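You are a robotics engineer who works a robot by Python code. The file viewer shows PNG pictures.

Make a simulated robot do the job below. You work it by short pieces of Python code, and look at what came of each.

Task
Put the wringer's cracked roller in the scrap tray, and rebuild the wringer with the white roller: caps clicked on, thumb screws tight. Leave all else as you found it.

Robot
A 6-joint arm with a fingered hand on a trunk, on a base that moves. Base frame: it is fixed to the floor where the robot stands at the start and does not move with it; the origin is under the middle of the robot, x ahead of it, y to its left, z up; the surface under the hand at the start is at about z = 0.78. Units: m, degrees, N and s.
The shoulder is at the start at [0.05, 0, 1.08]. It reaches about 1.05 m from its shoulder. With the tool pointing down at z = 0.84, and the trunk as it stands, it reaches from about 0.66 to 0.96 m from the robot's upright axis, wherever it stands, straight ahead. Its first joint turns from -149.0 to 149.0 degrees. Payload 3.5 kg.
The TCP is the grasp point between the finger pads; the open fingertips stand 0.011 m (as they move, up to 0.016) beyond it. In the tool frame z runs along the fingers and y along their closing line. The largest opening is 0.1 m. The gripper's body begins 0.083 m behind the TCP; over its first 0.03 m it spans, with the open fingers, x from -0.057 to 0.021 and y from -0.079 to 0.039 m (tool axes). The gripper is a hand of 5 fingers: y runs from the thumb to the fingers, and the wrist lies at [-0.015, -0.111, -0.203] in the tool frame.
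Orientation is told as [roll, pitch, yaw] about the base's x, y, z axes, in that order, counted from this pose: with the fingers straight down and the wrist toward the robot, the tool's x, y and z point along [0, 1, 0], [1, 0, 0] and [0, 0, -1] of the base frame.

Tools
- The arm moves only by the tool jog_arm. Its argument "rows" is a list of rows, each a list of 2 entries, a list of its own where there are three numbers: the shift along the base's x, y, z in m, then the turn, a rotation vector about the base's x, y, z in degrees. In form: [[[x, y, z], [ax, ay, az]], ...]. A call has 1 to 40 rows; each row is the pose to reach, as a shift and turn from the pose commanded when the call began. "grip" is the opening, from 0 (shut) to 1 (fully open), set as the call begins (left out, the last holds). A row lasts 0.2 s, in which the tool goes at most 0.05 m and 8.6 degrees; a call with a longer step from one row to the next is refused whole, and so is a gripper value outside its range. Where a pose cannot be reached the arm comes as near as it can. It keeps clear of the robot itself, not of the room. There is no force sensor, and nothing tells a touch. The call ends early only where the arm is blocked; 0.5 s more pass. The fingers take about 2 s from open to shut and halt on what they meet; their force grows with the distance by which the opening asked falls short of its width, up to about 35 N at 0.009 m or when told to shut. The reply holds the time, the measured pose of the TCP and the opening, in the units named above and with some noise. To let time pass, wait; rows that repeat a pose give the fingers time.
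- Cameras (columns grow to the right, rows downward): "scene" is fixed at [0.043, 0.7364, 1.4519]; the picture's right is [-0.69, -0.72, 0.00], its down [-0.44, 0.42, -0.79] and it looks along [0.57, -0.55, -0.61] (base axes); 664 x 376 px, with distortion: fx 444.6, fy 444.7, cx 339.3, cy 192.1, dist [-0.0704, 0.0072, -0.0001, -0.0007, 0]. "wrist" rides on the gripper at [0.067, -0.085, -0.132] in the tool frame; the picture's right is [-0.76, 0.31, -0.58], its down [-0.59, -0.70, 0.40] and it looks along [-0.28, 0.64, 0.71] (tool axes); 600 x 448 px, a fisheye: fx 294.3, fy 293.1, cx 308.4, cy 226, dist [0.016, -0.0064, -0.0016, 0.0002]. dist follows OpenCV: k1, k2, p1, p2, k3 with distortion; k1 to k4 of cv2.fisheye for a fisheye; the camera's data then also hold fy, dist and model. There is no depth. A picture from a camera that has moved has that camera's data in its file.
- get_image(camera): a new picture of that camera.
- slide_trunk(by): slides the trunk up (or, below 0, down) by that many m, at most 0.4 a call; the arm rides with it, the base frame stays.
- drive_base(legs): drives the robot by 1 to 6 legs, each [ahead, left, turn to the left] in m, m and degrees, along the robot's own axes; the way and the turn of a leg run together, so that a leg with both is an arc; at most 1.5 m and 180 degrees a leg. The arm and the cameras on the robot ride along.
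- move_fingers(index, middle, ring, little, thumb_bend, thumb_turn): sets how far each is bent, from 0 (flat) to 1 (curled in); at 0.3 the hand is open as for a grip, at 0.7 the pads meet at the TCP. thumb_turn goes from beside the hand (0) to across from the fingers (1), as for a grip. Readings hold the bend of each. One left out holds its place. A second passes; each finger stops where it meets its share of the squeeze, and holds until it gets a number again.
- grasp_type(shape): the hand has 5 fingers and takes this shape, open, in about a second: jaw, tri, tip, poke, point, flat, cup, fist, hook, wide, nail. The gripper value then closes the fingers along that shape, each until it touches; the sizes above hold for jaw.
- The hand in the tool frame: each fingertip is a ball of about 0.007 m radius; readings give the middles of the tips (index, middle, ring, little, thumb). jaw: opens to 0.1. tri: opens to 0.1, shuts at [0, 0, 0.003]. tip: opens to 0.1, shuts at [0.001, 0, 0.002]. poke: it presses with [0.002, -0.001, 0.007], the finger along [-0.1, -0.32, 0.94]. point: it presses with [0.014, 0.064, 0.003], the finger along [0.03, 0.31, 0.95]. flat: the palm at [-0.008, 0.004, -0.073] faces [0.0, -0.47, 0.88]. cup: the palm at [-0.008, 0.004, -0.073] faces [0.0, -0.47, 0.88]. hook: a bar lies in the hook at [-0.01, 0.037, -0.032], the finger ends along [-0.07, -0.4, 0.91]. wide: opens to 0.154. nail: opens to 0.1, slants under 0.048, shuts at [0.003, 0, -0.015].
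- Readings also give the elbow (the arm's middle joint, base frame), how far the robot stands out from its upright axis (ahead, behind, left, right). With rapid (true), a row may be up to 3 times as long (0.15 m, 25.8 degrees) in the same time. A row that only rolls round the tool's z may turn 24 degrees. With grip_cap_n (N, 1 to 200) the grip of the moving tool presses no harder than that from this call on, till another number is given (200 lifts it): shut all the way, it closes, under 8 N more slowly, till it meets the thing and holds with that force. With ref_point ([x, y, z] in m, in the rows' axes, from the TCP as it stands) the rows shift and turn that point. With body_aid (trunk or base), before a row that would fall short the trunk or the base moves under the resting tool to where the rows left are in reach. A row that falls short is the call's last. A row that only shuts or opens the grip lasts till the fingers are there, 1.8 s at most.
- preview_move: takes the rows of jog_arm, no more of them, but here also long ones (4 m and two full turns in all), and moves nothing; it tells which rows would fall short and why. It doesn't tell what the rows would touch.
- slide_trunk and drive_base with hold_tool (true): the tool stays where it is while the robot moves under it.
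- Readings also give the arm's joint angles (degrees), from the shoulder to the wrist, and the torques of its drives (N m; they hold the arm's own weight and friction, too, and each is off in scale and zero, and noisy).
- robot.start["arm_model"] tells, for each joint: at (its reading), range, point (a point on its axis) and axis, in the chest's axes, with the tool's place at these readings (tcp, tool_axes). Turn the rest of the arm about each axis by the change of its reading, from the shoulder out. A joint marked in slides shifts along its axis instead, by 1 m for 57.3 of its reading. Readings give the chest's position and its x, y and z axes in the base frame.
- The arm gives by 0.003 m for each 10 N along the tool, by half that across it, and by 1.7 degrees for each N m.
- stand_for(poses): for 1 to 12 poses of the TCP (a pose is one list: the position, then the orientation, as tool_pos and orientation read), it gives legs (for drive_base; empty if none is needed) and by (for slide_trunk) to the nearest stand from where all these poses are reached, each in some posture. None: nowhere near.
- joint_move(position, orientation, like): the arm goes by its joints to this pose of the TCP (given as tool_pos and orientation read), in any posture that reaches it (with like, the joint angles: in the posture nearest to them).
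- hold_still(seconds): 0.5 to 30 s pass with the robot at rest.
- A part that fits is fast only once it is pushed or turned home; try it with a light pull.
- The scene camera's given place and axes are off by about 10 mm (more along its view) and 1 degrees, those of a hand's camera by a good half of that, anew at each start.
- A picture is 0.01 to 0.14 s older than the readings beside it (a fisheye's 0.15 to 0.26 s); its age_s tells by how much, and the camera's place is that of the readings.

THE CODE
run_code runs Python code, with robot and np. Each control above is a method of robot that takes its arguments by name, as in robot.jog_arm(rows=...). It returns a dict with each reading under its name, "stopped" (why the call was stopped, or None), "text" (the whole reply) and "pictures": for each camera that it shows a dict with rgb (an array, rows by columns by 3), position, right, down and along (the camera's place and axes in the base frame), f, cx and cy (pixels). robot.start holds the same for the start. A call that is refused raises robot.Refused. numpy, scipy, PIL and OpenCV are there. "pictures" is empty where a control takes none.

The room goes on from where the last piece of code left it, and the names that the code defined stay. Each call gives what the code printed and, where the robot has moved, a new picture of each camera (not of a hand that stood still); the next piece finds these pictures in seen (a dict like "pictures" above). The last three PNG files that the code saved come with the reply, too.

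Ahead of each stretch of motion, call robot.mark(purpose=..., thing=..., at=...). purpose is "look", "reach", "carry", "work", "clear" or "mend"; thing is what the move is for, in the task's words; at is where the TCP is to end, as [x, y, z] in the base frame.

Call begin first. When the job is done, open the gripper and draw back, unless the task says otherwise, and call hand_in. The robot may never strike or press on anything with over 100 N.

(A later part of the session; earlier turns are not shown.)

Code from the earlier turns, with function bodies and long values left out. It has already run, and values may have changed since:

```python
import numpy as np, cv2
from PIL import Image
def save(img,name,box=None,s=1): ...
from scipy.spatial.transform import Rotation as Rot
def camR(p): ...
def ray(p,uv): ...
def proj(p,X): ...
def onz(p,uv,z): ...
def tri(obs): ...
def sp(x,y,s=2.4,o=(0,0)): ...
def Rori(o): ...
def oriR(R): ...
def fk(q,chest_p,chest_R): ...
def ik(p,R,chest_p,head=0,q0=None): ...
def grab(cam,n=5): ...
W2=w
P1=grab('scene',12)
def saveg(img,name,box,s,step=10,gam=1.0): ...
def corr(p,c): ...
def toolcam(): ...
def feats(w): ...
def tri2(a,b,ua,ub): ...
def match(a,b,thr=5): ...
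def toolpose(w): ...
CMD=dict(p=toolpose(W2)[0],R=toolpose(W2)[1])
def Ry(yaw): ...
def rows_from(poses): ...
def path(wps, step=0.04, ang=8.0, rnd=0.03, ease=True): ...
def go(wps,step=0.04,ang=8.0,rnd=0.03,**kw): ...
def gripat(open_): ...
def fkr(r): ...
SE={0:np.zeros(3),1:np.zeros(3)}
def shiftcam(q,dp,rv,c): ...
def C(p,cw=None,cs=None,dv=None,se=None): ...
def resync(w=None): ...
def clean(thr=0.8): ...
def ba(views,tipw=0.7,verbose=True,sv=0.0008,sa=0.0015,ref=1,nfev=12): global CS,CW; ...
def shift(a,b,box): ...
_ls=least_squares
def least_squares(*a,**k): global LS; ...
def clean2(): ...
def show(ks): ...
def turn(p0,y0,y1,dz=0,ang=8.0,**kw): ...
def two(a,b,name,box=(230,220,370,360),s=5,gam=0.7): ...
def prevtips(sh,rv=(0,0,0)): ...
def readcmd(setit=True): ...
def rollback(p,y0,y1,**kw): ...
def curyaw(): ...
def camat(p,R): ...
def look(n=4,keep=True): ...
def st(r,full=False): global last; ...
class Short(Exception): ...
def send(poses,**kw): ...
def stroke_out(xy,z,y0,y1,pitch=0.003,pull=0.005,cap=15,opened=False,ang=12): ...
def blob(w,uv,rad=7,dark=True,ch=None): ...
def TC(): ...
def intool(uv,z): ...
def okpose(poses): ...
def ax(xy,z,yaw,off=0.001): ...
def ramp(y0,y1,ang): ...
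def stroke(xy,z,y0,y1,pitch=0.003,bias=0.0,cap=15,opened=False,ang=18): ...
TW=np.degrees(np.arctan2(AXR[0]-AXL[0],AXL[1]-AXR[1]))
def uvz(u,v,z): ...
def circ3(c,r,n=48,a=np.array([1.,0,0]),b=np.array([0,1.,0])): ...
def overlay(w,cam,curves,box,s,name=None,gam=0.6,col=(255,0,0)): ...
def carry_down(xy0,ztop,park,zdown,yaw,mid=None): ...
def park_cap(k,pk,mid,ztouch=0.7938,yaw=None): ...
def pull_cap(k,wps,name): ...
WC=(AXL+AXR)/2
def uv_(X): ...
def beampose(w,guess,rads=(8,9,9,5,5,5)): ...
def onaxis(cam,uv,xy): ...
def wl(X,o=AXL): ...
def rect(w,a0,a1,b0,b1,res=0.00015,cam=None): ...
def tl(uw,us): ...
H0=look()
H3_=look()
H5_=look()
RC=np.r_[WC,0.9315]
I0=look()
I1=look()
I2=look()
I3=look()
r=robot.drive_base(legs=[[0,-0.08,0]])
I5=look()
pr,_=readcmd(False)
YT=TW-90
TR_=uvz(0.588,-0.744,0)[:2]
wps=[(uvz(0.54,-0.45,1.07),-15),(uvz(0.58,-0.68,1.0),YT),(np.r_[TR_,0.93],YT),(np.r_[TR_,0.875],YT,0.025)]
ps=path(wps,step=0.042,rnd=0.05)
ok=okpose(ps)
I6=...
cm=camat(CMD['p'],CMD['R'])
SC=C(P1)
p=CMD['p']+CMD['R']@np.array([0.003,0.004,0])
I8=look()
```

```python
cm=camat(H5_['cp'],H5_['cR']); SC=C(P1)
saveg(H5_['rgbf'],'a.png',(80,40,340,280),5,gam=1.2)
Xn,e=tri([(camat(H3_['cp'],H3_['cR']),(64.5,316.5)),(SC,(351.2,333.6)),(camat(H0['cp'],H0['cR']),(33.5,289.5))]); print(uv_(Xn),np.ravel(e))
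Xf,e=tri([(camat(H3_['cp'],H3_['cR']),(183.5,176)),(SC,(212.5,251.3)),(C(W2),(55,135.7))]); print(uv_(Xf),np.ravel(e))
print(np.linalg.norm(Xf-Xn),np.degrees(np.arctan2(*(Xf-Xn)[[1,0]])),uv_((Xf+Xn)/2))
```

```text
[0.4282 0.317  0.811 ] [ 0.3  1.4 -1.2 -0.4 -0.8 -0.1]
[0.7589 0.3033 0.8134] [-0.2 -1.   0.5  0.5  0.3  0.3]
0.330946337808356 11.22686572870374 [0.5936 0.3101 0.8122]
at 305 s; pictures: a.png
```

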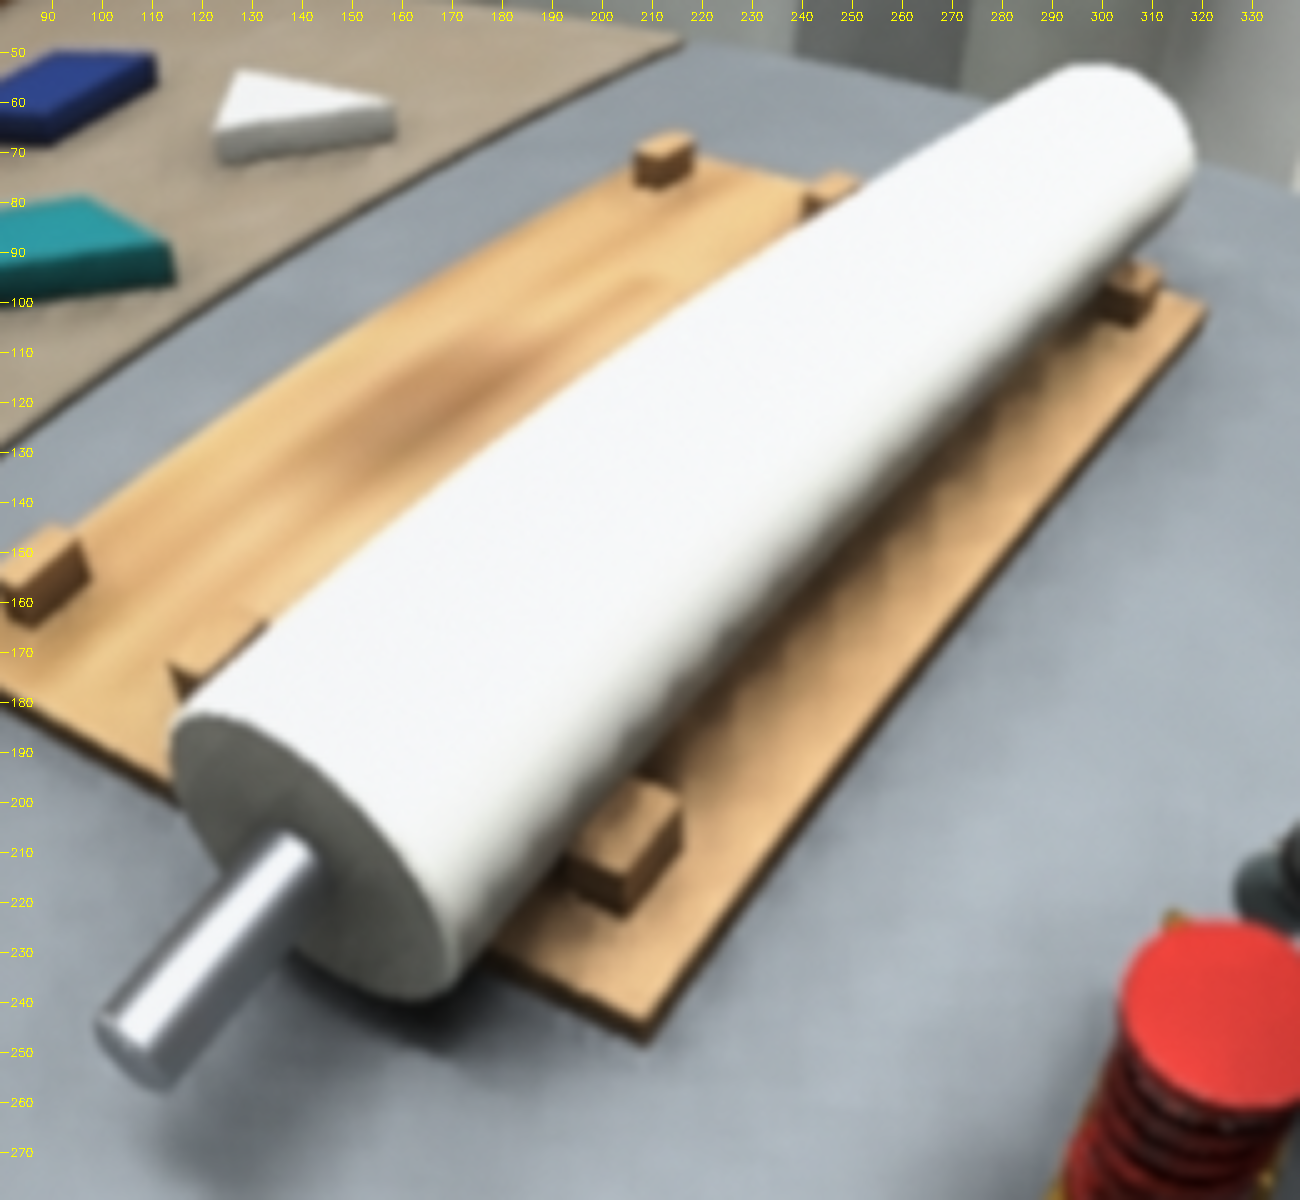

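```python
WR=(Xf+Xn)/2; YW=101.3
go([(np.r_[p[:2],0.85],YT,0.015),(np.r_[p[:2],0.92],YT,0.035),(uvz(0.56,-0.62,1.06),-55)],step=0.048)
robot.mark(purpose='reach',thing='white roller',at=list(WR))
r=robot.drive_base(legs=[[0,0.08,0]]); st(r); print(r['robot x, y, heading'],r['chest position'])
CUR=3; SE[3]=np.zeros(3)
J0=look(); pr,_=readcmd(False)
CMD['p']=(2*pr+J0['tp']+np.array(r['tool_pos']))/4; CMD['R']=Rot.from_matrix([J0['tR'],Rori(r['orientation'])]).mean().as_matrix(); print(CMD['p'],oriR(CMD['R']))
wps=[(uvz(0.55,-0.35,1.085),-20),(uvz(0.55,0.10,1.085),60),(uvz(0.585,0.29,1.0),YW),(WR+[0,0,0.06],YW,0.035)]
ps=path(wps,step=0.048,rnd=0.06,ang=8.3); ok=okpose(ps); print(len(ps),ok)
if ok[0]:
    send(ps,grip=0.78); J1=look()
    saveg(J1['rgbf'],'b.png',(0,0,600,448),2.2,step=0,gam=1.0)
```

```text
t 308.2 pos [0.6904, -0.4714, 1.0618] ori [-0.3, 0.0, -55.1] gap 0.0538 tq [0.08, 13.57, 1.0, 8.55, -0.27, 0.41, 0.08] tips [[9.7, 33.9, 4.8], [-9.2, 34.1, 3.7], [0.3, -34.7, 2.4]]
t 309.3 pos [0.6724, -0.3947, 1.0596] ori [-0.3, 0.0, -55.1] gap 0.0538 tq [-0.57, 13.55, 0.69, 7.6, -0.3, 0.52, 0.21] tips [[9.7, 33.9, 4.8], [-9.2, 34.1, 3.7], [0.3, -34.7, 2.4]]
[-0.1072, -0.1846, 13.4] [-0.1082, -0.1838, 1.1023]
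tool(cam) [ 0.6736 -0.3959  1.0603] [ -0.21  -0.   -55.19]  minus cmd mm [-16.5  75.    0.3] [-0.13  0.17 -0.19]
cmd read [ 0.6724 -0.3948  1.061 ] [ -0.18  -0.14 -54.9 ] resid 1.87  vs mine mm [-17.7  76.2   1. ] [-0.22  0.07  0.1 ]
[ 0.6727 -0.395   1.0605] [ -0.2573  -0.0022 -55.1442]
24 (True, 'every row is in reach')
t 315.4 pos [0.5038, 0.4408, 0.8701] ori [0.3, 0.2, 101.4] gap 0.0773 tq [0.4, 16.01, 0.08, -1.52, 0.81, 0.04, 0.21] tips [[8.5, 46.3, 2.9], [-9.6, 45.5, 4.9], [-0.2, -46.5, 3.3]]
tool(cam) [0.5034 0.4418 0.8716] [  0.17   0.19 101.52]  minus cmd mm [-0.6  0.8 -0.5] [-0.22  0.13  0.22]
at 315 s; pictures: scene, wrist, b.png
```

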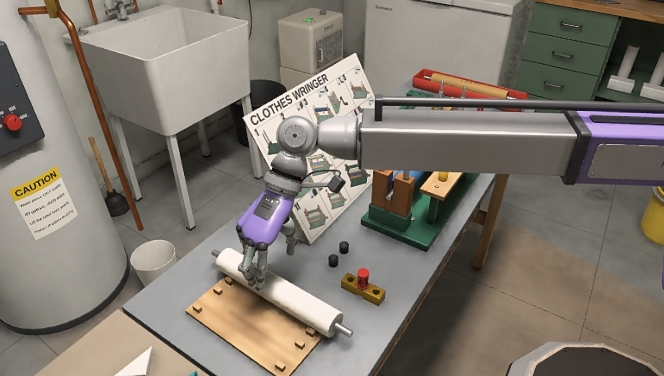

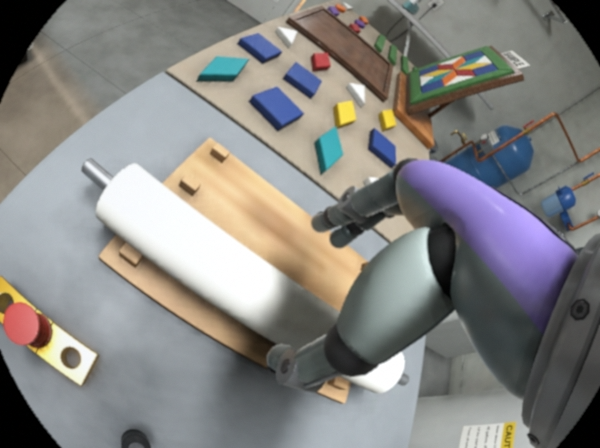

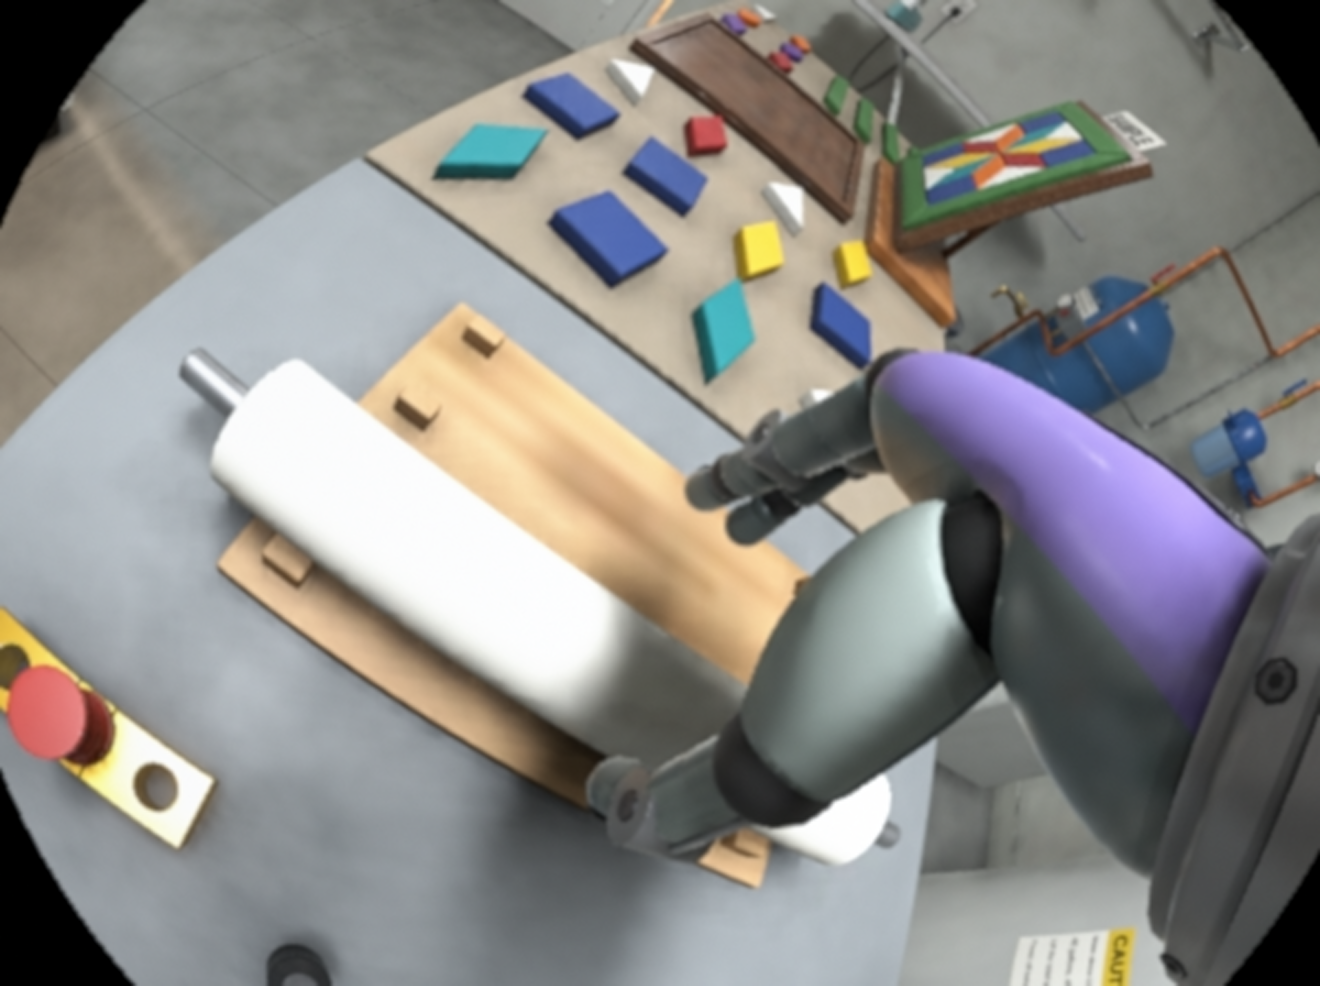

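```python
from scipy.ndimage import map_coordinates, gaussian_filter
def edgefit(w,cam,model,x0,mask=None,ks=(5,3,2,1.5),prior=None,xs=None,thr=4):
    img=gaussian_filter(255*(np.clip(w['rgbf'],0,255)/255)**0.7,(0.5,0.5,0)); x=np.array(x0,float)
    for k in ks:
        P,T=model(x); uv=proj(cam,P); t=proj(cam,P+1e-4*T)-uv; t/=np.linalg.norm(t,axis=1)[:,None]; n=np.c_[-t[:,1],t[:,0]]
        s=np.arange(-k-.5,k+.51,0.25); S=uv[:,None,:]+s[None,:,None]*n[:,None,:]
        prof=np.stack([sum(map_coordinates(img[...,c],[S[...,1]+a*t[:,None,1],S[...,0]+a*t[:,None,0]],order=1,mode='nearest') for a in (-0.7,0,0.7))/3 for c in range(3)],-1)
        g=np.linalg.norm(prof[:,4:]-prof[:,:-4],axis=2); sg=s[2:-2]
        i=g.argmax(1); gm=g.max(1); W_=np.clip(g-0.75*gm[:,None],0,None)*(np.abs(sg[None,:]-sg[i][:,None])<=1.25); off=(W_*sg).sum(1)/np.maximum(W_.sum(1),1e-9)
        ok=(gm>thr)&(i>0)&(i<len(sg)-1)&(uv[:,0]>3)&(uv[:,0]<img.shape[1]-4)&(uv[:,1]>3)&(uv[:,1]<img.shape[0]-4)
        if mask is not None: ok&=mask(uv)
        tgt=uv+off[:,None]*n
        def f(y):
            r=((proj(cam,model(y)[0])-tgt)*n).sum(1)[ok]/0.4
            return r if prior is None else np.r_[r,(y-np.array(x0))/np.array(prior)]
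        so=_ls(f,x,loss='cauchy',x_scale=xs if xs is not None else 0.001); x=so.x
    edgefit.info=(ok,tgt,np.median(np.abs(so.fun))*0.4)
    try: edgefit.sd=np.sqrt(np.diag(np.linalg.inv(so.jac.T@so.jac)))
    except Exception: edgefit.sd=None
    return x
def drawfit(w,cam,model,x,box,s,name=None,gam=0.7):
    im=saveg(w['rgbf'],None,box,s,gam=gam); ok,tgt,_=edgefit.info; uv=(proj(cam,model(x)[0])-np.array(box[:2])+.5)*s-.5
    for q,o in zip(uv,ok): cv2.circle(im,tuple(np.round(q*16).astype(int).tolist()),int(16*1.3),(255,0,0) if o else (0,0,255),-1,cv2.LINE_AA,4)
    if name: Image.fromarray(im).save(name)
    return im
def polymask(*polys):
    m=np.ones((448,600),np.uint8)
    for p_ in polys: cv2.fillPoly(m,[np.array(p_,np.int32)],0)
    return lambda uv: m[np.clip(np.round(uv[:,1]).astype(int),0,447),np.clip(np.round(uv[:,0]).astype(int),0,599)]>0
def cyl_lines(o,c,a,r,s0,s1,n):
    d=o-c; d=d-a*(d@a); D=np.linalg.norm(d); e1=d/D; e2=np.cross(a,e1); ph=np.arccos(r/D); P=[];T=[]
    for sg in (1,-1):
        for s in np.linspace(s0,s1,n): P.append(c+a*s+r*(np.cos(ph)*e1+sg*np.sin(ph)*e2)); T.append(a)
    return P,T,e1,e2,ph
def cyl_arc(c,r,e1,e2,p0,p1,n):
    th=np.linspace(p0,p1,n); return [c+r*(np.cos(t)*e1+np.sin(t)*e2) for t in th],[-np.sin(t)*e1+np.cos(t)*e2 for t in th]
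def roller_model(x,dims=None):
    R_,Lb,La=(x[5:8] if dims is None else dims); o=TC()['position']; c=x[:3]; a=np.array([1,x[3],x[4]]); a/=np.linalg.norm(a)
    P,T,e1,e2,ph=cyl_lines(o,c,a,R_,-Lb+0.004,Lb-0.004,40)
    for sg in (1,-1):
        p_,t_=cyl_arc(c+sg*a*Lb,R_,e1,e2,-ph*0.9,ph*0.9,22); P+=p_;T+=t_
    p_,t_,e1,e2,ph=cyl_lines(o,c,a,0.005,La-0.018,La-0.002,7); P+=p_;T+=t_
    for sg in (1,-1):
        p_,t_=cyl_arc(c+sg*a*La,0.005,e1,e2,-ph*0.7,ph*0.7,6); P+=p_;T+=t_
    return np.array(P),np.array(T)
HM=polymask([(300,200),(395,150),(440,150),(600,230),(600,448),(520,448),(505,380),(455,330),(380,375),(335,392),(270,398),(258,345),(275,312),(325,312),(335,280),(300,255)])
xr=edgefit(I1,TC(),roller_model,[0,0,0,0,0,0.024,0.133,0.166],HM,ks=(6,4,2,1.5),xs=[.001]*3+[.01]*2+[.001]*3); print(xr*1000,edgefit.sd*1000,edgefit.info[2])
drawfit(I1,TC(),roller_model,xr,(50,90,480,420),3,'a.png')
xw=edgefit(J1,TC(),roller_model,[0,0,0.06,0,0,*xr[5:]],HM,ks=(6,4,2,1.5),xs=[.001]*3+[.01]*2+[.001]*3,prior=[1,1,1,1,1,.0003,.0005,.0005]); print(xw*1000,edgefit.sd*1000,edgefit.info[2])
drawfit(J1,TC(),roller_model,xw,(50,130,480,420),3,'b.png');
```

```text
code82:32: RuntimeWarning: invalid value encountered in arccos
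  d=o-c; d=d-a*(d@a); D=np.linalg.norm(d); e1=d/D; e2=np.cross(a,e1); ph=np.arccos(r/D); P=[];T=[]
[  6.6796  -5.4178  -8.6476   0.1917   3.8825  26.2774 118.6854 157.3579] [1.183  1.2187 1.8736 2.0261 3.772  0.3949 1.9402 2.5249] 0.1303600870334368
[  3.1048   2.9197  64.3286  28.5207  31.0675  26.9855 121.3735 157.3326] [0.7063 0.3648 0.8236 4.1558 6.9726 0.1582 0.5836 0.5016] 0.18463569167702876
at 315 s; pictures: a.png, b.png
```

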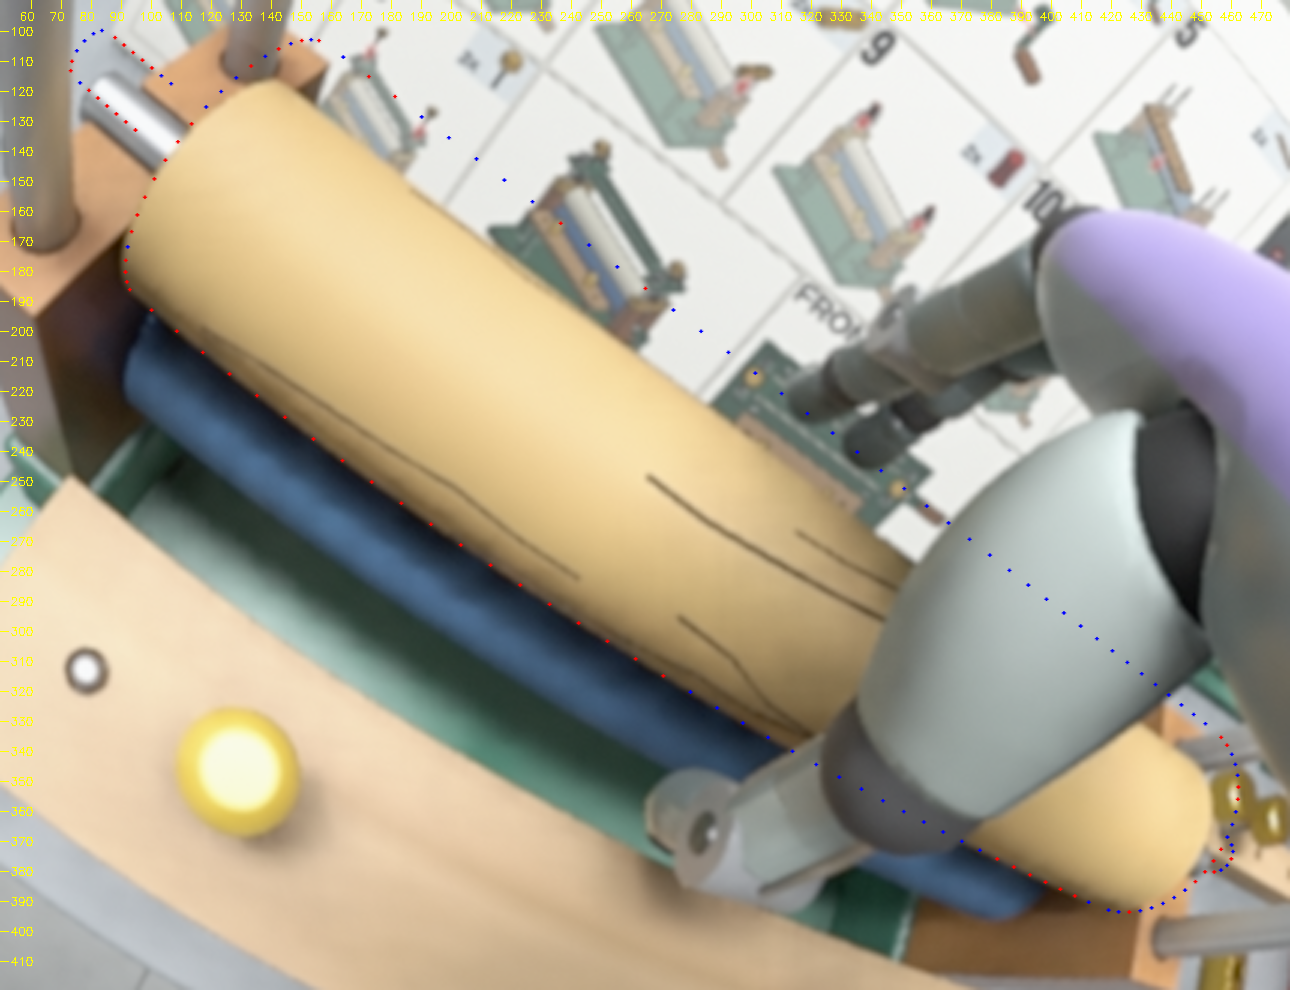

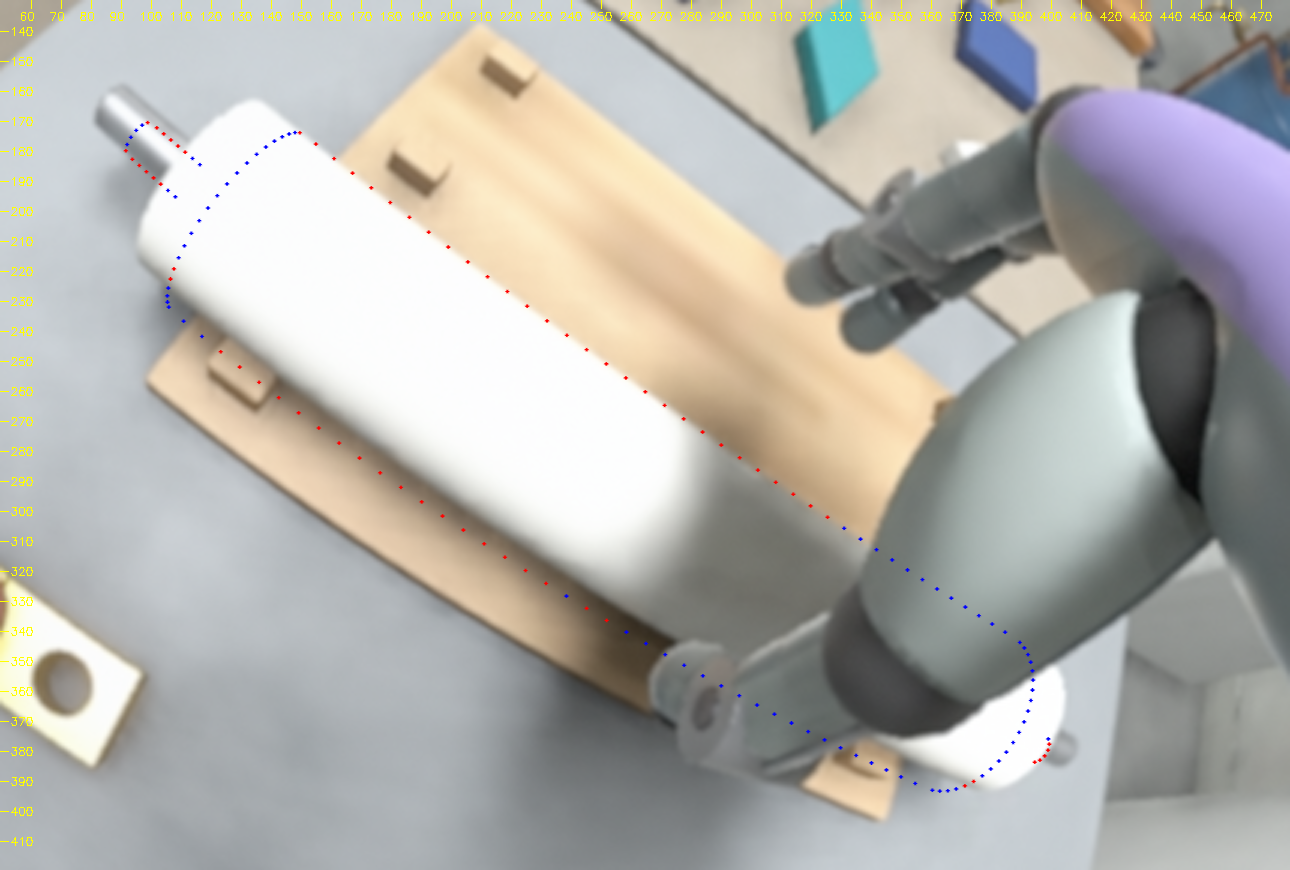

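```python
xs_=[.001]*3+[.01]*2+[.001]*3
xr=edgefit(I1,TC(),roller_model,[0,-0.001,0.002,0,0,0.022,0.133,0.166],HM,ks=(5,4,2,1.5),xs=xs_,prior=[.002,.002,.001,.01,.01,.002,.003,.003]); print(xr*1000,edgefit.sd*1000,edgefit.info[2])
drawfit(I1,TC(),roller_model,xr,(50,90,480,420),3,'a.png')
xw=edgefit(J1,TC(),roller_model,[0,0.002,0.06,0.01,0,*xr[5:]],HM,ks=(6,4,2,1.5),xs=xs_,prior=[.005,.005,.003,.03,.005,.0002,.0003,.0003]); print(xw*1000,edgefit.sd*1000,edgefit.info[2])
drawfit(J1,TC(),roller_model,xw,(50,130,480,420),3,'b.png');
```

```text
[  1.2512  -0.7416   7.95     3.6544  10.5103  24.0547 132.6998 166.397 ] [0.8026 0.9397 1.533  1.5827 3.0241 0.2721 1.4455 1.8617] 0.1439527166659217
[  1.7365   2.3655  56.3133  13.0726   3.8396  23.1486 133.5108 166.3151] [0.3535 0.2941 0.6173 2.3981 4.3873 0.1265 0.3648 0.3347] 0.23079670298028532
at 315 s; pictures: a.png, b.png
```

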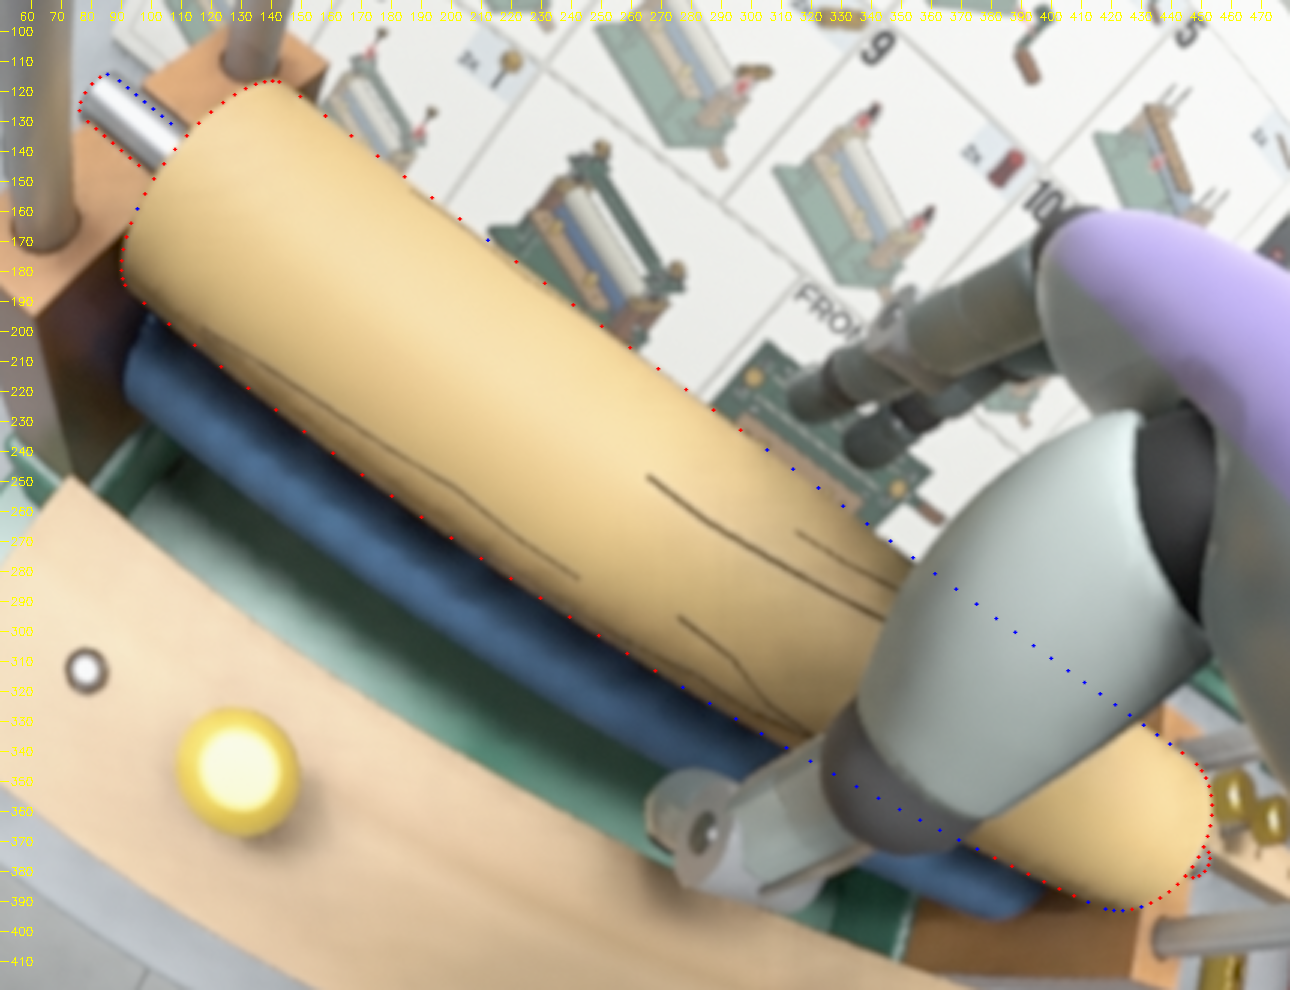

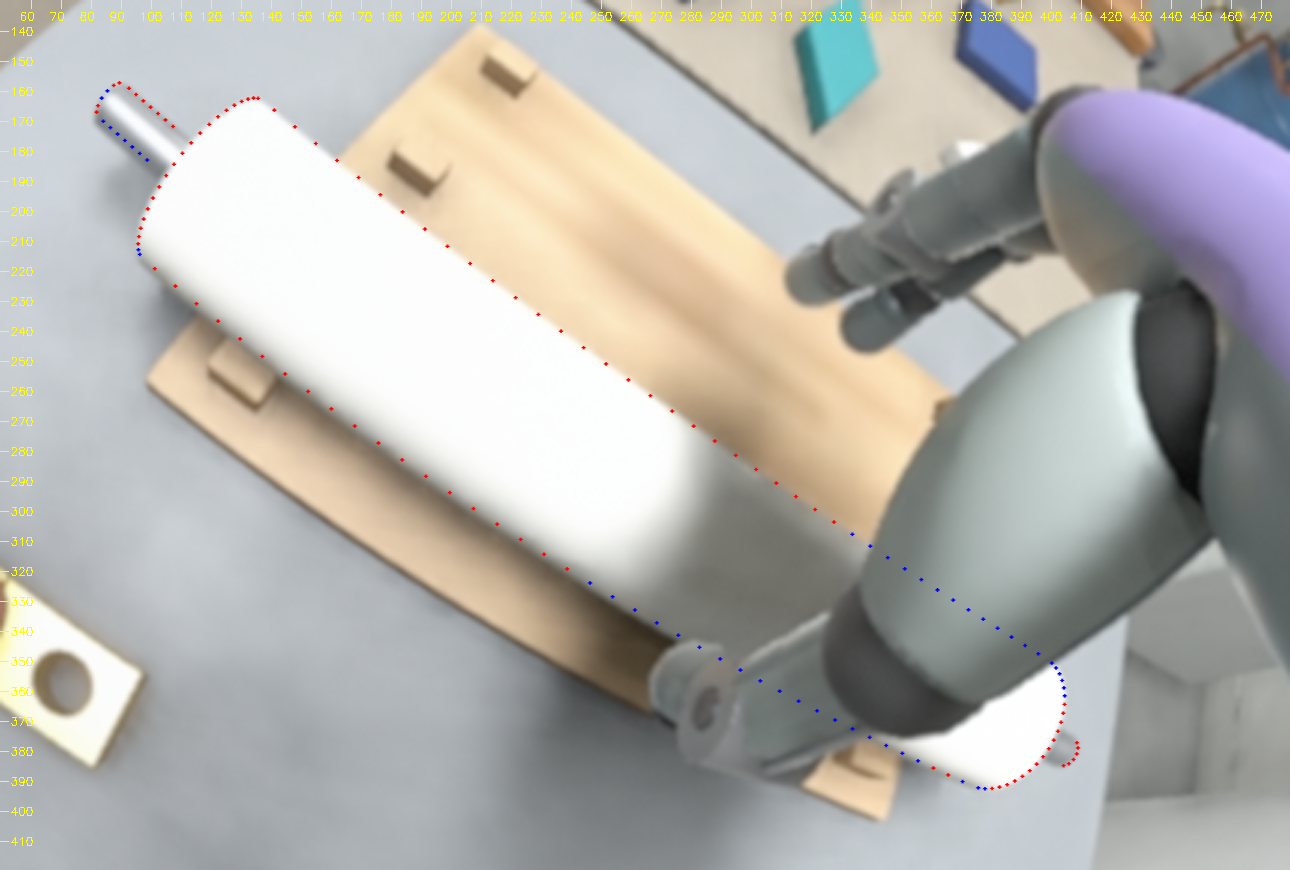

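```python
c0=camat(I0['cp']+[0,0,0.001],I0['cR']); c1=camat(I1['cp'],I1['cR'])
X,e=tri([(c0,(84.6,202.9)),(c1,(81.3,120.5)),(C(P1),(388.8,178.3))]); print(wl(X),np.ravel(e))
X,e=tri([(c0,(84.6,202.9)),(c1,(81.3,120.5))]); print(wl(X),np.ravel(e))
HM0=polymask([(310,200),(395,150),(440,150),(600,230),(600,448),(520,448),(505,380),(455,330),(380,375),(335,395),(270,402),(255,360),(320,330),(335,280),(320,265)])
x0_=edgefit(I0,TC(),roller_model,[0,-0.001,0.103,0,0,0.0235,0.133,0.166],HM0,ks=(4,3,2,1.5),xs=xs_,prior=[.003,.003,.005,.01,.01,.0002,.0003,.0003]); print(x0_*1000,edgefit.info[2])
drawfit(I0,TC(),roller_model,x0_,(50,170,400,420),3.5,'a.png');
for nm,w_ in (('I2',I2),('I3',I3),('I6',I6),('I8',I8)):
    x_=edgefit(w_,TC(),roller_model,[0,-0.002,0.006,0,0,0.0235,0.133,0.166],HM,ks=(5,3,2,1.5),xs=xs_,prior=[.003,.003,.005,.03,.03,.0002,.0003,.0003]); print(nm,x_*1000,edgefit.info[2])
```

```text
[ -1.3  15.  927.5] [ 0.8 -1.3  1.9 -2.6  1.2  1. ]
[ -2.   15.7 925.4] [-0.2  0.   0.2 -0. ]
[ -0.1391  -1.5157 101.6701  -1.1334   5.2665  23.64   132.9484 166.0076] 0.2132663645457218
I2 [  0.9202  -2.7789   2.5646   3.1929   9.2744  23.9928 132.8707 166.0765] 0.1436247625474579
I3 [  1.068   -3.5149   3.4421  11.3896  18.4613  23.9413 132.8471 166.0581] 0.21300269733919408
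I6 [  2.277   -2.988    4.9773   7.0147  27.4367  23.8871 132.6459 166.0996] 0.1986355797168448
I8 [  0.9075  -2.2726   2.318    1.3331   2.2411  23.7386 132.9355 166.0154] 0.19260602753528555
at 315 s; pictures: a.png
```

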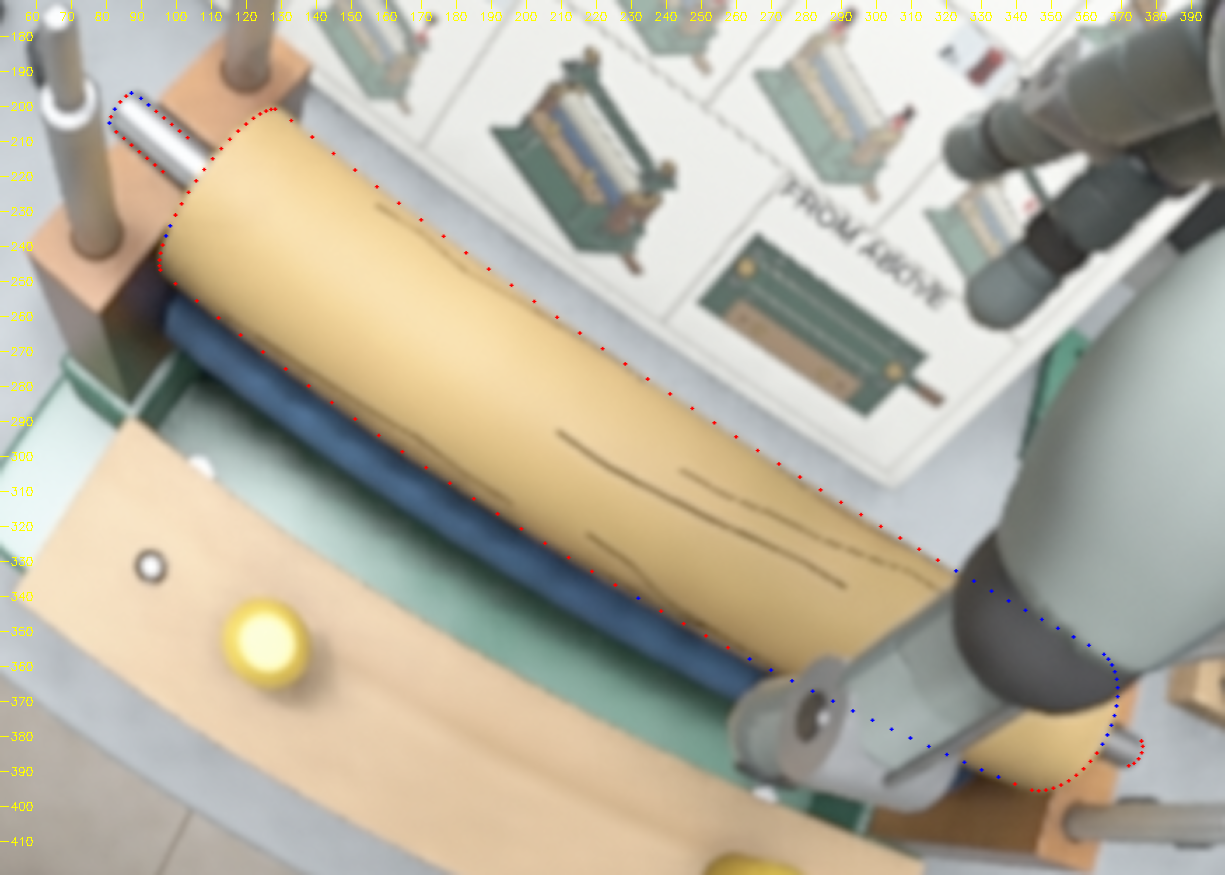

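```python
import inspect
print(CMD, WR, YW)
w=look()
s=grab('scene',4)
from PIL import Image
Image.fromarray(np.clip(w['rgb'],0,255).astype(np.uint8)).resize((1200,896)).save('w.png')
Image.fromarray(np.clip(s['rgb'],0,255).astype(np.uint8)).resize((1328,752)).save('s.png')
print(w['tp'],w['tR'])
```

```text
{'p': array([0.504 , 0.441 , 0.8722]), 'R': array([[-0.9806, -0.1959,  0.    ],
       [-0.1959,  0.9806,  0.    ],
       [ 0.    ,  0.    , -1.    ]])} [0.504  0.441  0.8122] 101.3
tool(cam) [0.5034 0.4418 0.8716] [  0.17   0.19 101.52]  minus cmd mm [-0.6  0.8 -0.5] [-0.22  0.13  0.22]
[0.5034 0.4418 0.8716] [[-0.9799 -0.1997 -0.0023]
 [-0.1997  0.9799 -0.0038]
 [ 0.003  -0.0033 -1.    ]]
at 315 s; pictures: w.png, s.png
```

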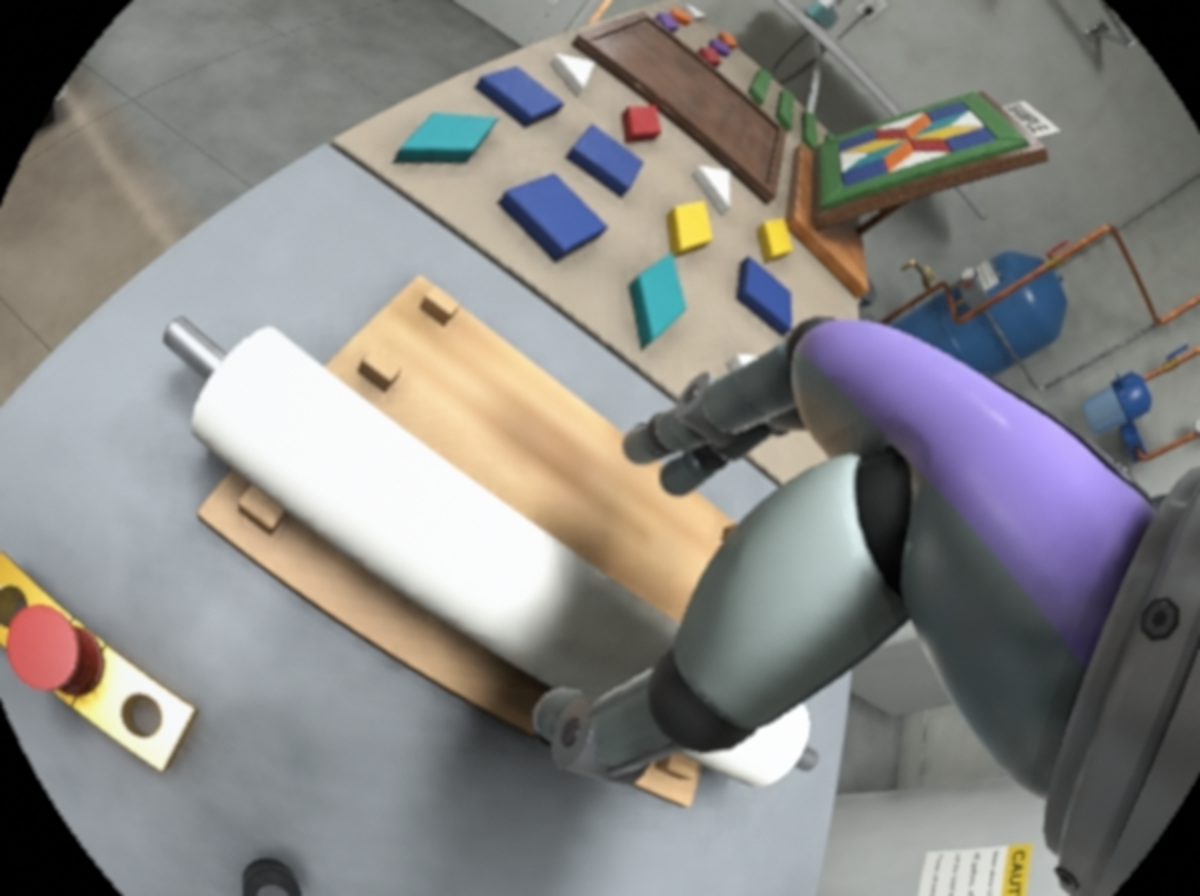

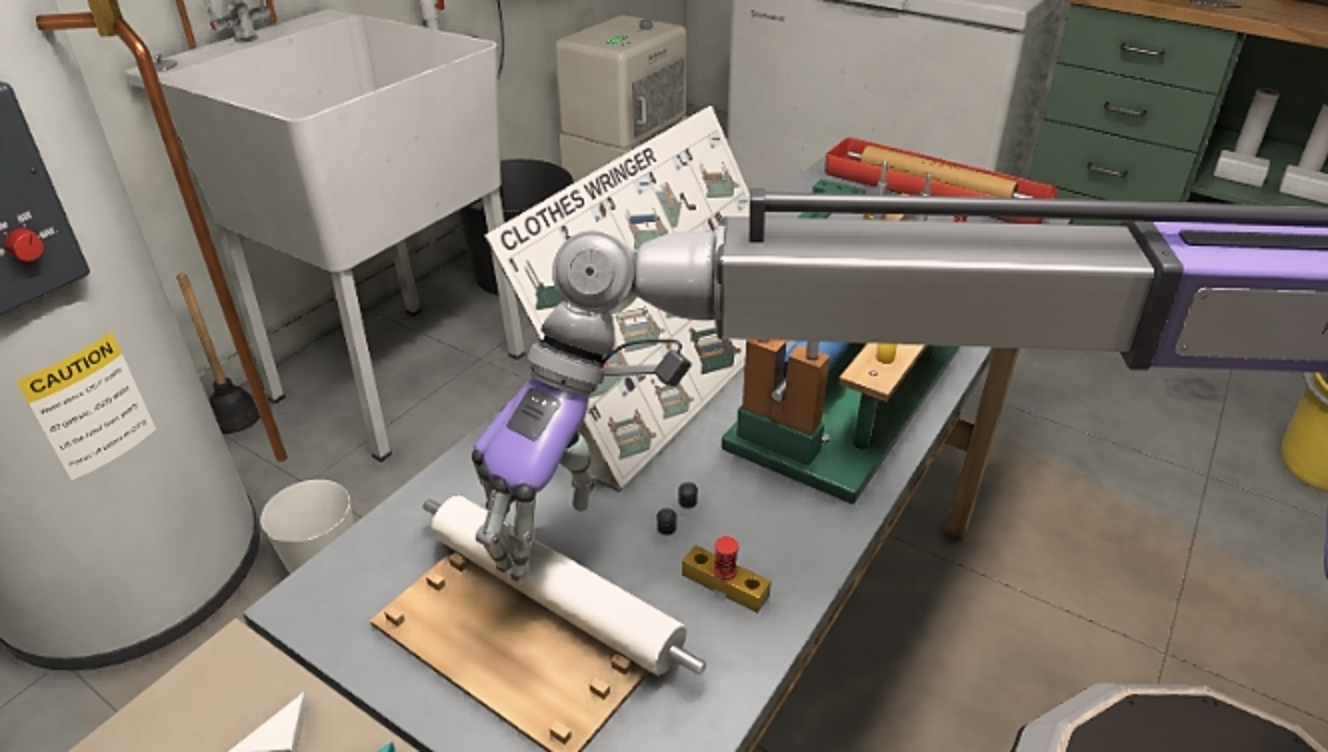

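```python
x=edgefit(w,TC(),roller_model,[0.0017,0.0024,0.057,0.013,0,0.0238,0.133,0.166],HM,ks=(5,3,2,1.5),xs=xs_,prior=[.003,.003,.005,.03,.03,.0002,.0003,.0003])
print(np.round(x[:3]*1000,1),np.round(x[3:5],4),np.round(x[5:]*1000,1),edgefit.info[2])
c=CMD['p']+CMD['R']@x[:3]; print('centre',c)
YW2=YW-np.degrees(x[3])  # tool z is down
a=CMD['R']@np.array([1,x[3],0]); print('axis yaw',np.degrees(np.arctan2(a[1],a[0]))%360-90, YW2)
WG=np.r_[c[:2]+0.0005*CMD['R'][:2,0]+0.001*CMD['R'][:2,1],0.8155]
print(WG)
robot.mark(purpose='reach',thing='white roller',at=list(WG))
go([(WG+[0,0,0.02],YW2,0.03),(WG,YW2,0.015)])
J2=look()
x=edgefit(J2,TC(),roller_model,[0,-0.001,0.001,0.0,0,0.0238,0.133,0.166],HM,ks=(5,3,2,1.5),xs=xs_,prior=[.003,.003,.005,.03,.03,.0002,.0003,.0003])
print(np.round(x[:3]*1000,1),np.round(x[3:5],4),np.round(x[5:]*1000,1),edgefit.info[2])
```

```text
[ 2.1  2.2 56.1] [0.0137 0.0061] [ 23.1 133.1 165.9] 0.15375519600014692
centre [0.5016 0.4427 0.8161]
axis yaw 100.51597664801866 100.51592770925382
[0.5009 0.4436 0.8155]
t 316.6 pos [0.4998, 0.4441, 0.8161] ori [0.3, 0.2, 100.6] gap 0.0773 tq [-0.1, 15.81, 0.65, -3.94, 0.88, 0.14, 0.08] tips [[8.5, 46.3, 2.9], [-9.6, 45.5, 4.9], [-0.2, -46.5, 3.3]]
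tool(cam) [0.4989 0.4442 0.814 ] [  0.21   0.2  100.67]  minus cmd mm [-1.9  0.6 -1.5] [-0.23  0.17  0.16]
[-0.3 -1.   3.1] [-0.001   0.0079] [ 22.6 133.1 166. ] 0.23769022819788913
at 317 s; pictures: scene, wrist
```

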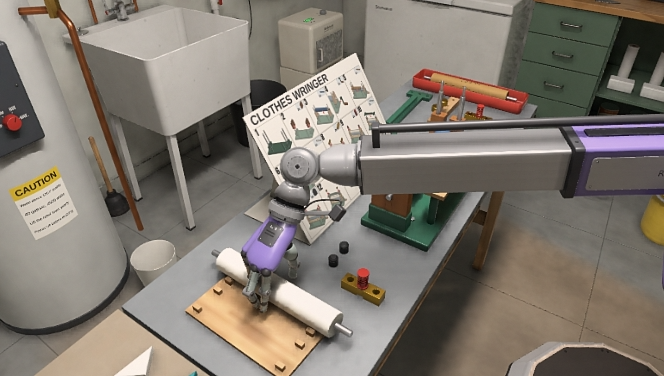

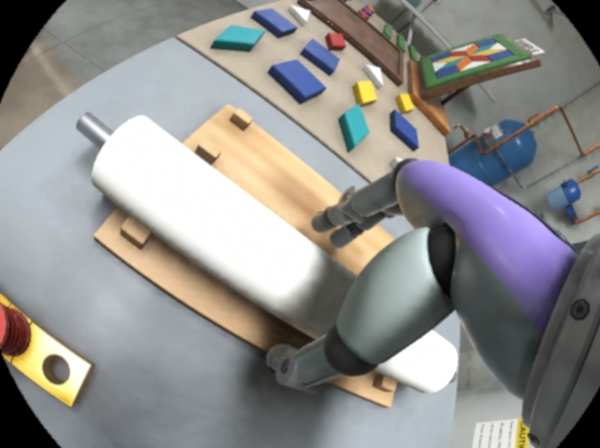

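```python
WG=WG+[0,0,-0.001]
send([(WG,CMD['R'])]*2+[(WG,CMD['R'])],grip=0.0,grip_cap_n=26)
send([(WG,CMD['R'])]) if last['gripper_gap' if 'gripper_gap' in last else [k for k in last if 'gap' in k or 'open' in k][0]]>0.055 else None
J3=look()
RF=lambda w,x0=[0,-0.002,0.002,0,0]: edgefit(w,TC(),roller_model,list(x0)+[0.0238,0.133,0.166],HM,ks=(5,3,2,1.5),xs=xs_,prior=[.003,.003,.005,.03,.03,.0002,.0003,.0003])
x=RF(J3); print(np.round(x[:3]*1000,1),np.round(x[3:5],4),np.round(x[5:]*1000,1),edgefit.info[2])
drawfit(J3,TC(),roller_model,x,(50,80,500,420),2.6,'f.png')
print(last.keys())
```

```text
t 317.6 pos [0.4997, 0.4443, 0.8156] ori [0.3, 0.2, 100.6] gap 0.0569 tq [0.25, 15.9, 1.2, -4.71, 0.83, 0.09, 0.1] tips [[9.2, 33.6, 3.7], [-9.3, 33.2, 4.7], [0.1, -37.9, 3.3]]
t 318.4 pos [0.4996, 0.4442, 0.8143] ori [0.3, 0.2, 100.6] gap 0.0459 tq [0.32, 15.01, 0.49, -4.06, 0.7, 0.09, 0.09] tips [[9.1, 30.1, 4.1], [-9.4, 30.8, 3.6], [-0.2, -30.2, 3.0]]
tool(cam) [0.4999 0.4442 0.8138] [  0.16   0.08 100.7 ]  minus cmd mm [-1.   0.6 -0.7] [-0.11  0.14  0.19]
[-0.2 -1.6  0.3] [0.0015 0.0105] [ 23.8 132.7 166.2] 0.11569829011524786
dict_keys(['stopped', 'text', 'clock', 'tool_pos', 'orientation', 'finger_gap', 'shape', 'bend', 'fingertips', 'joint angles', 'joint torques', 'elbow', "joints allow a turn about the tool's z of", 'trunk travel left (down, up)', 'robot x, y, heading', 'stands out', 'chest position', 'chest axes', 'pictures'])
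at 318 s; pictures: scene, wrist, f.png
```

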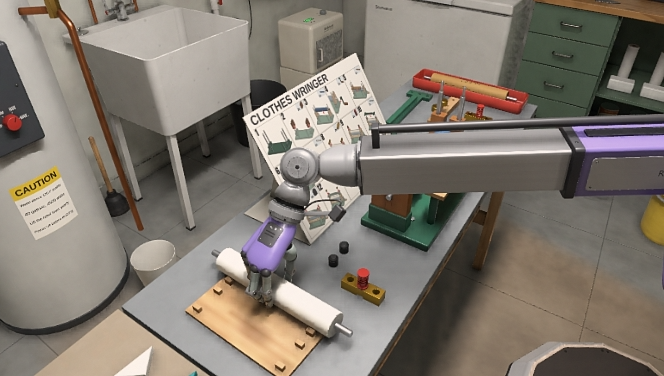

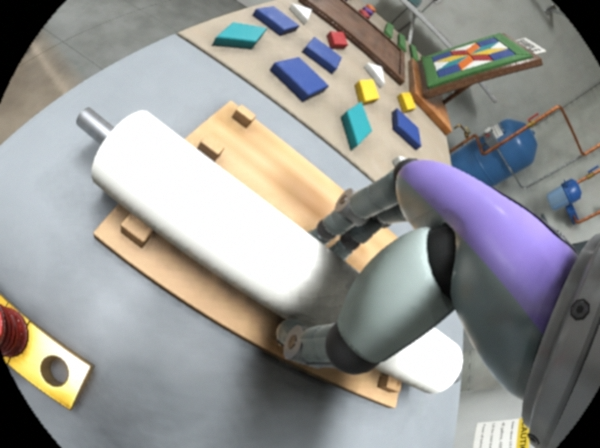

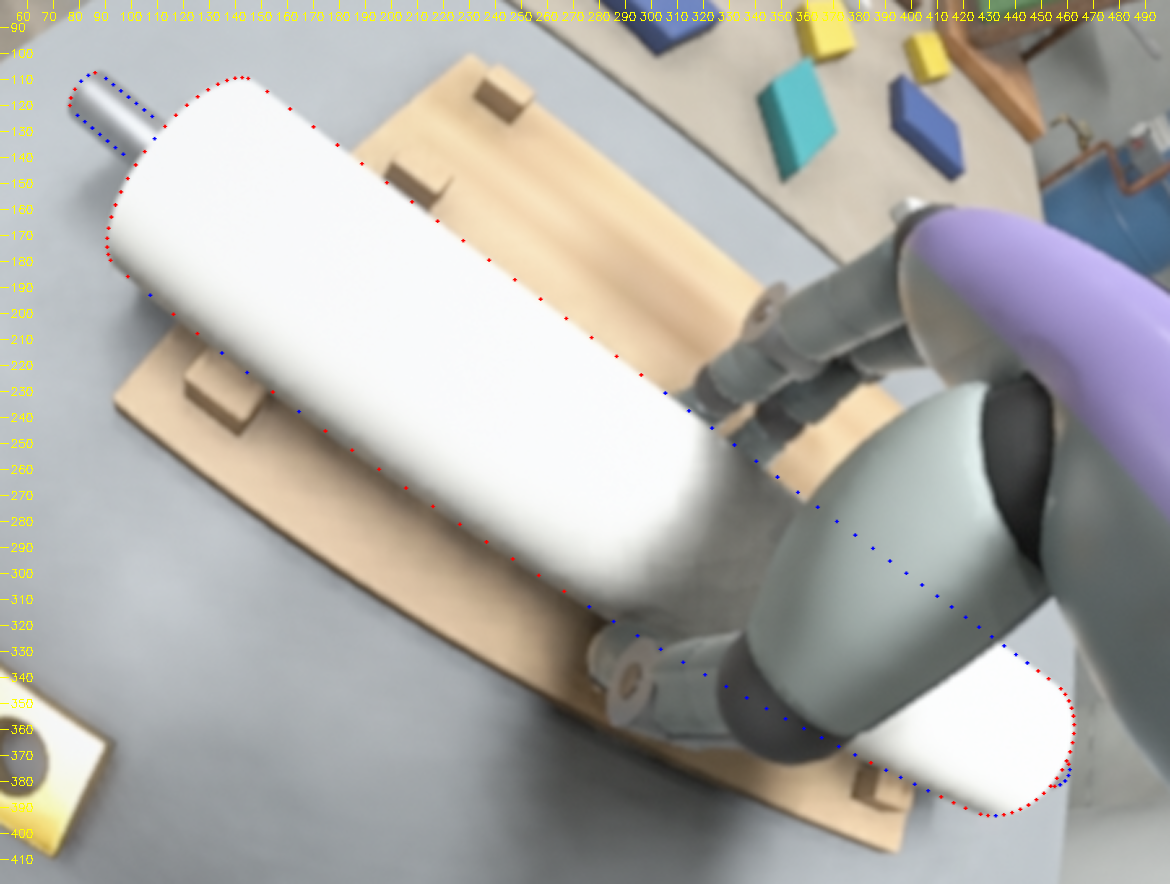

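```python
print(WC, uv_(WC), uv_(WG), RC)
over=np.r_[WC[:2],1.062]
wps=[(WG+[0,0,0.05],YW2,0.02),(uvz(0.565,0.275,1.05),72,0.035),(uvz(0.515,0.02,1.085),30,0.035),(over,TW,0.025)]
ps=path(wps,ang=6,rnd=0.05)
for p,R in ps:
    e1=p+0.166*R[:,0]; e2=p-0.166*R[:,0]
    print(np.round(uv_(p),3),round(p[2],3),np.round(uv_(e1),3),np.round(uv_(e2),3))
print(okpose(ps))
```

```text
Traceback (most recent call last):
  File "code88", line 1, in <module>
    print(WC, uv_(WC), uv_(WG), RC)
              ~~~^^^^
  File "code60", line 3, in uv_
    def uv_(X): return np.round([X@U,X@V,X[2]],4)
                                 ~^~
ValueError: matmul: Input operand 1 has a mismatch in its core dimension 0, with gufunc signature (n?,k),(k,m?)->(n?,m?) (size 3 is different from 2)
at 318 s; pictures: none, as the robot has not moved
```

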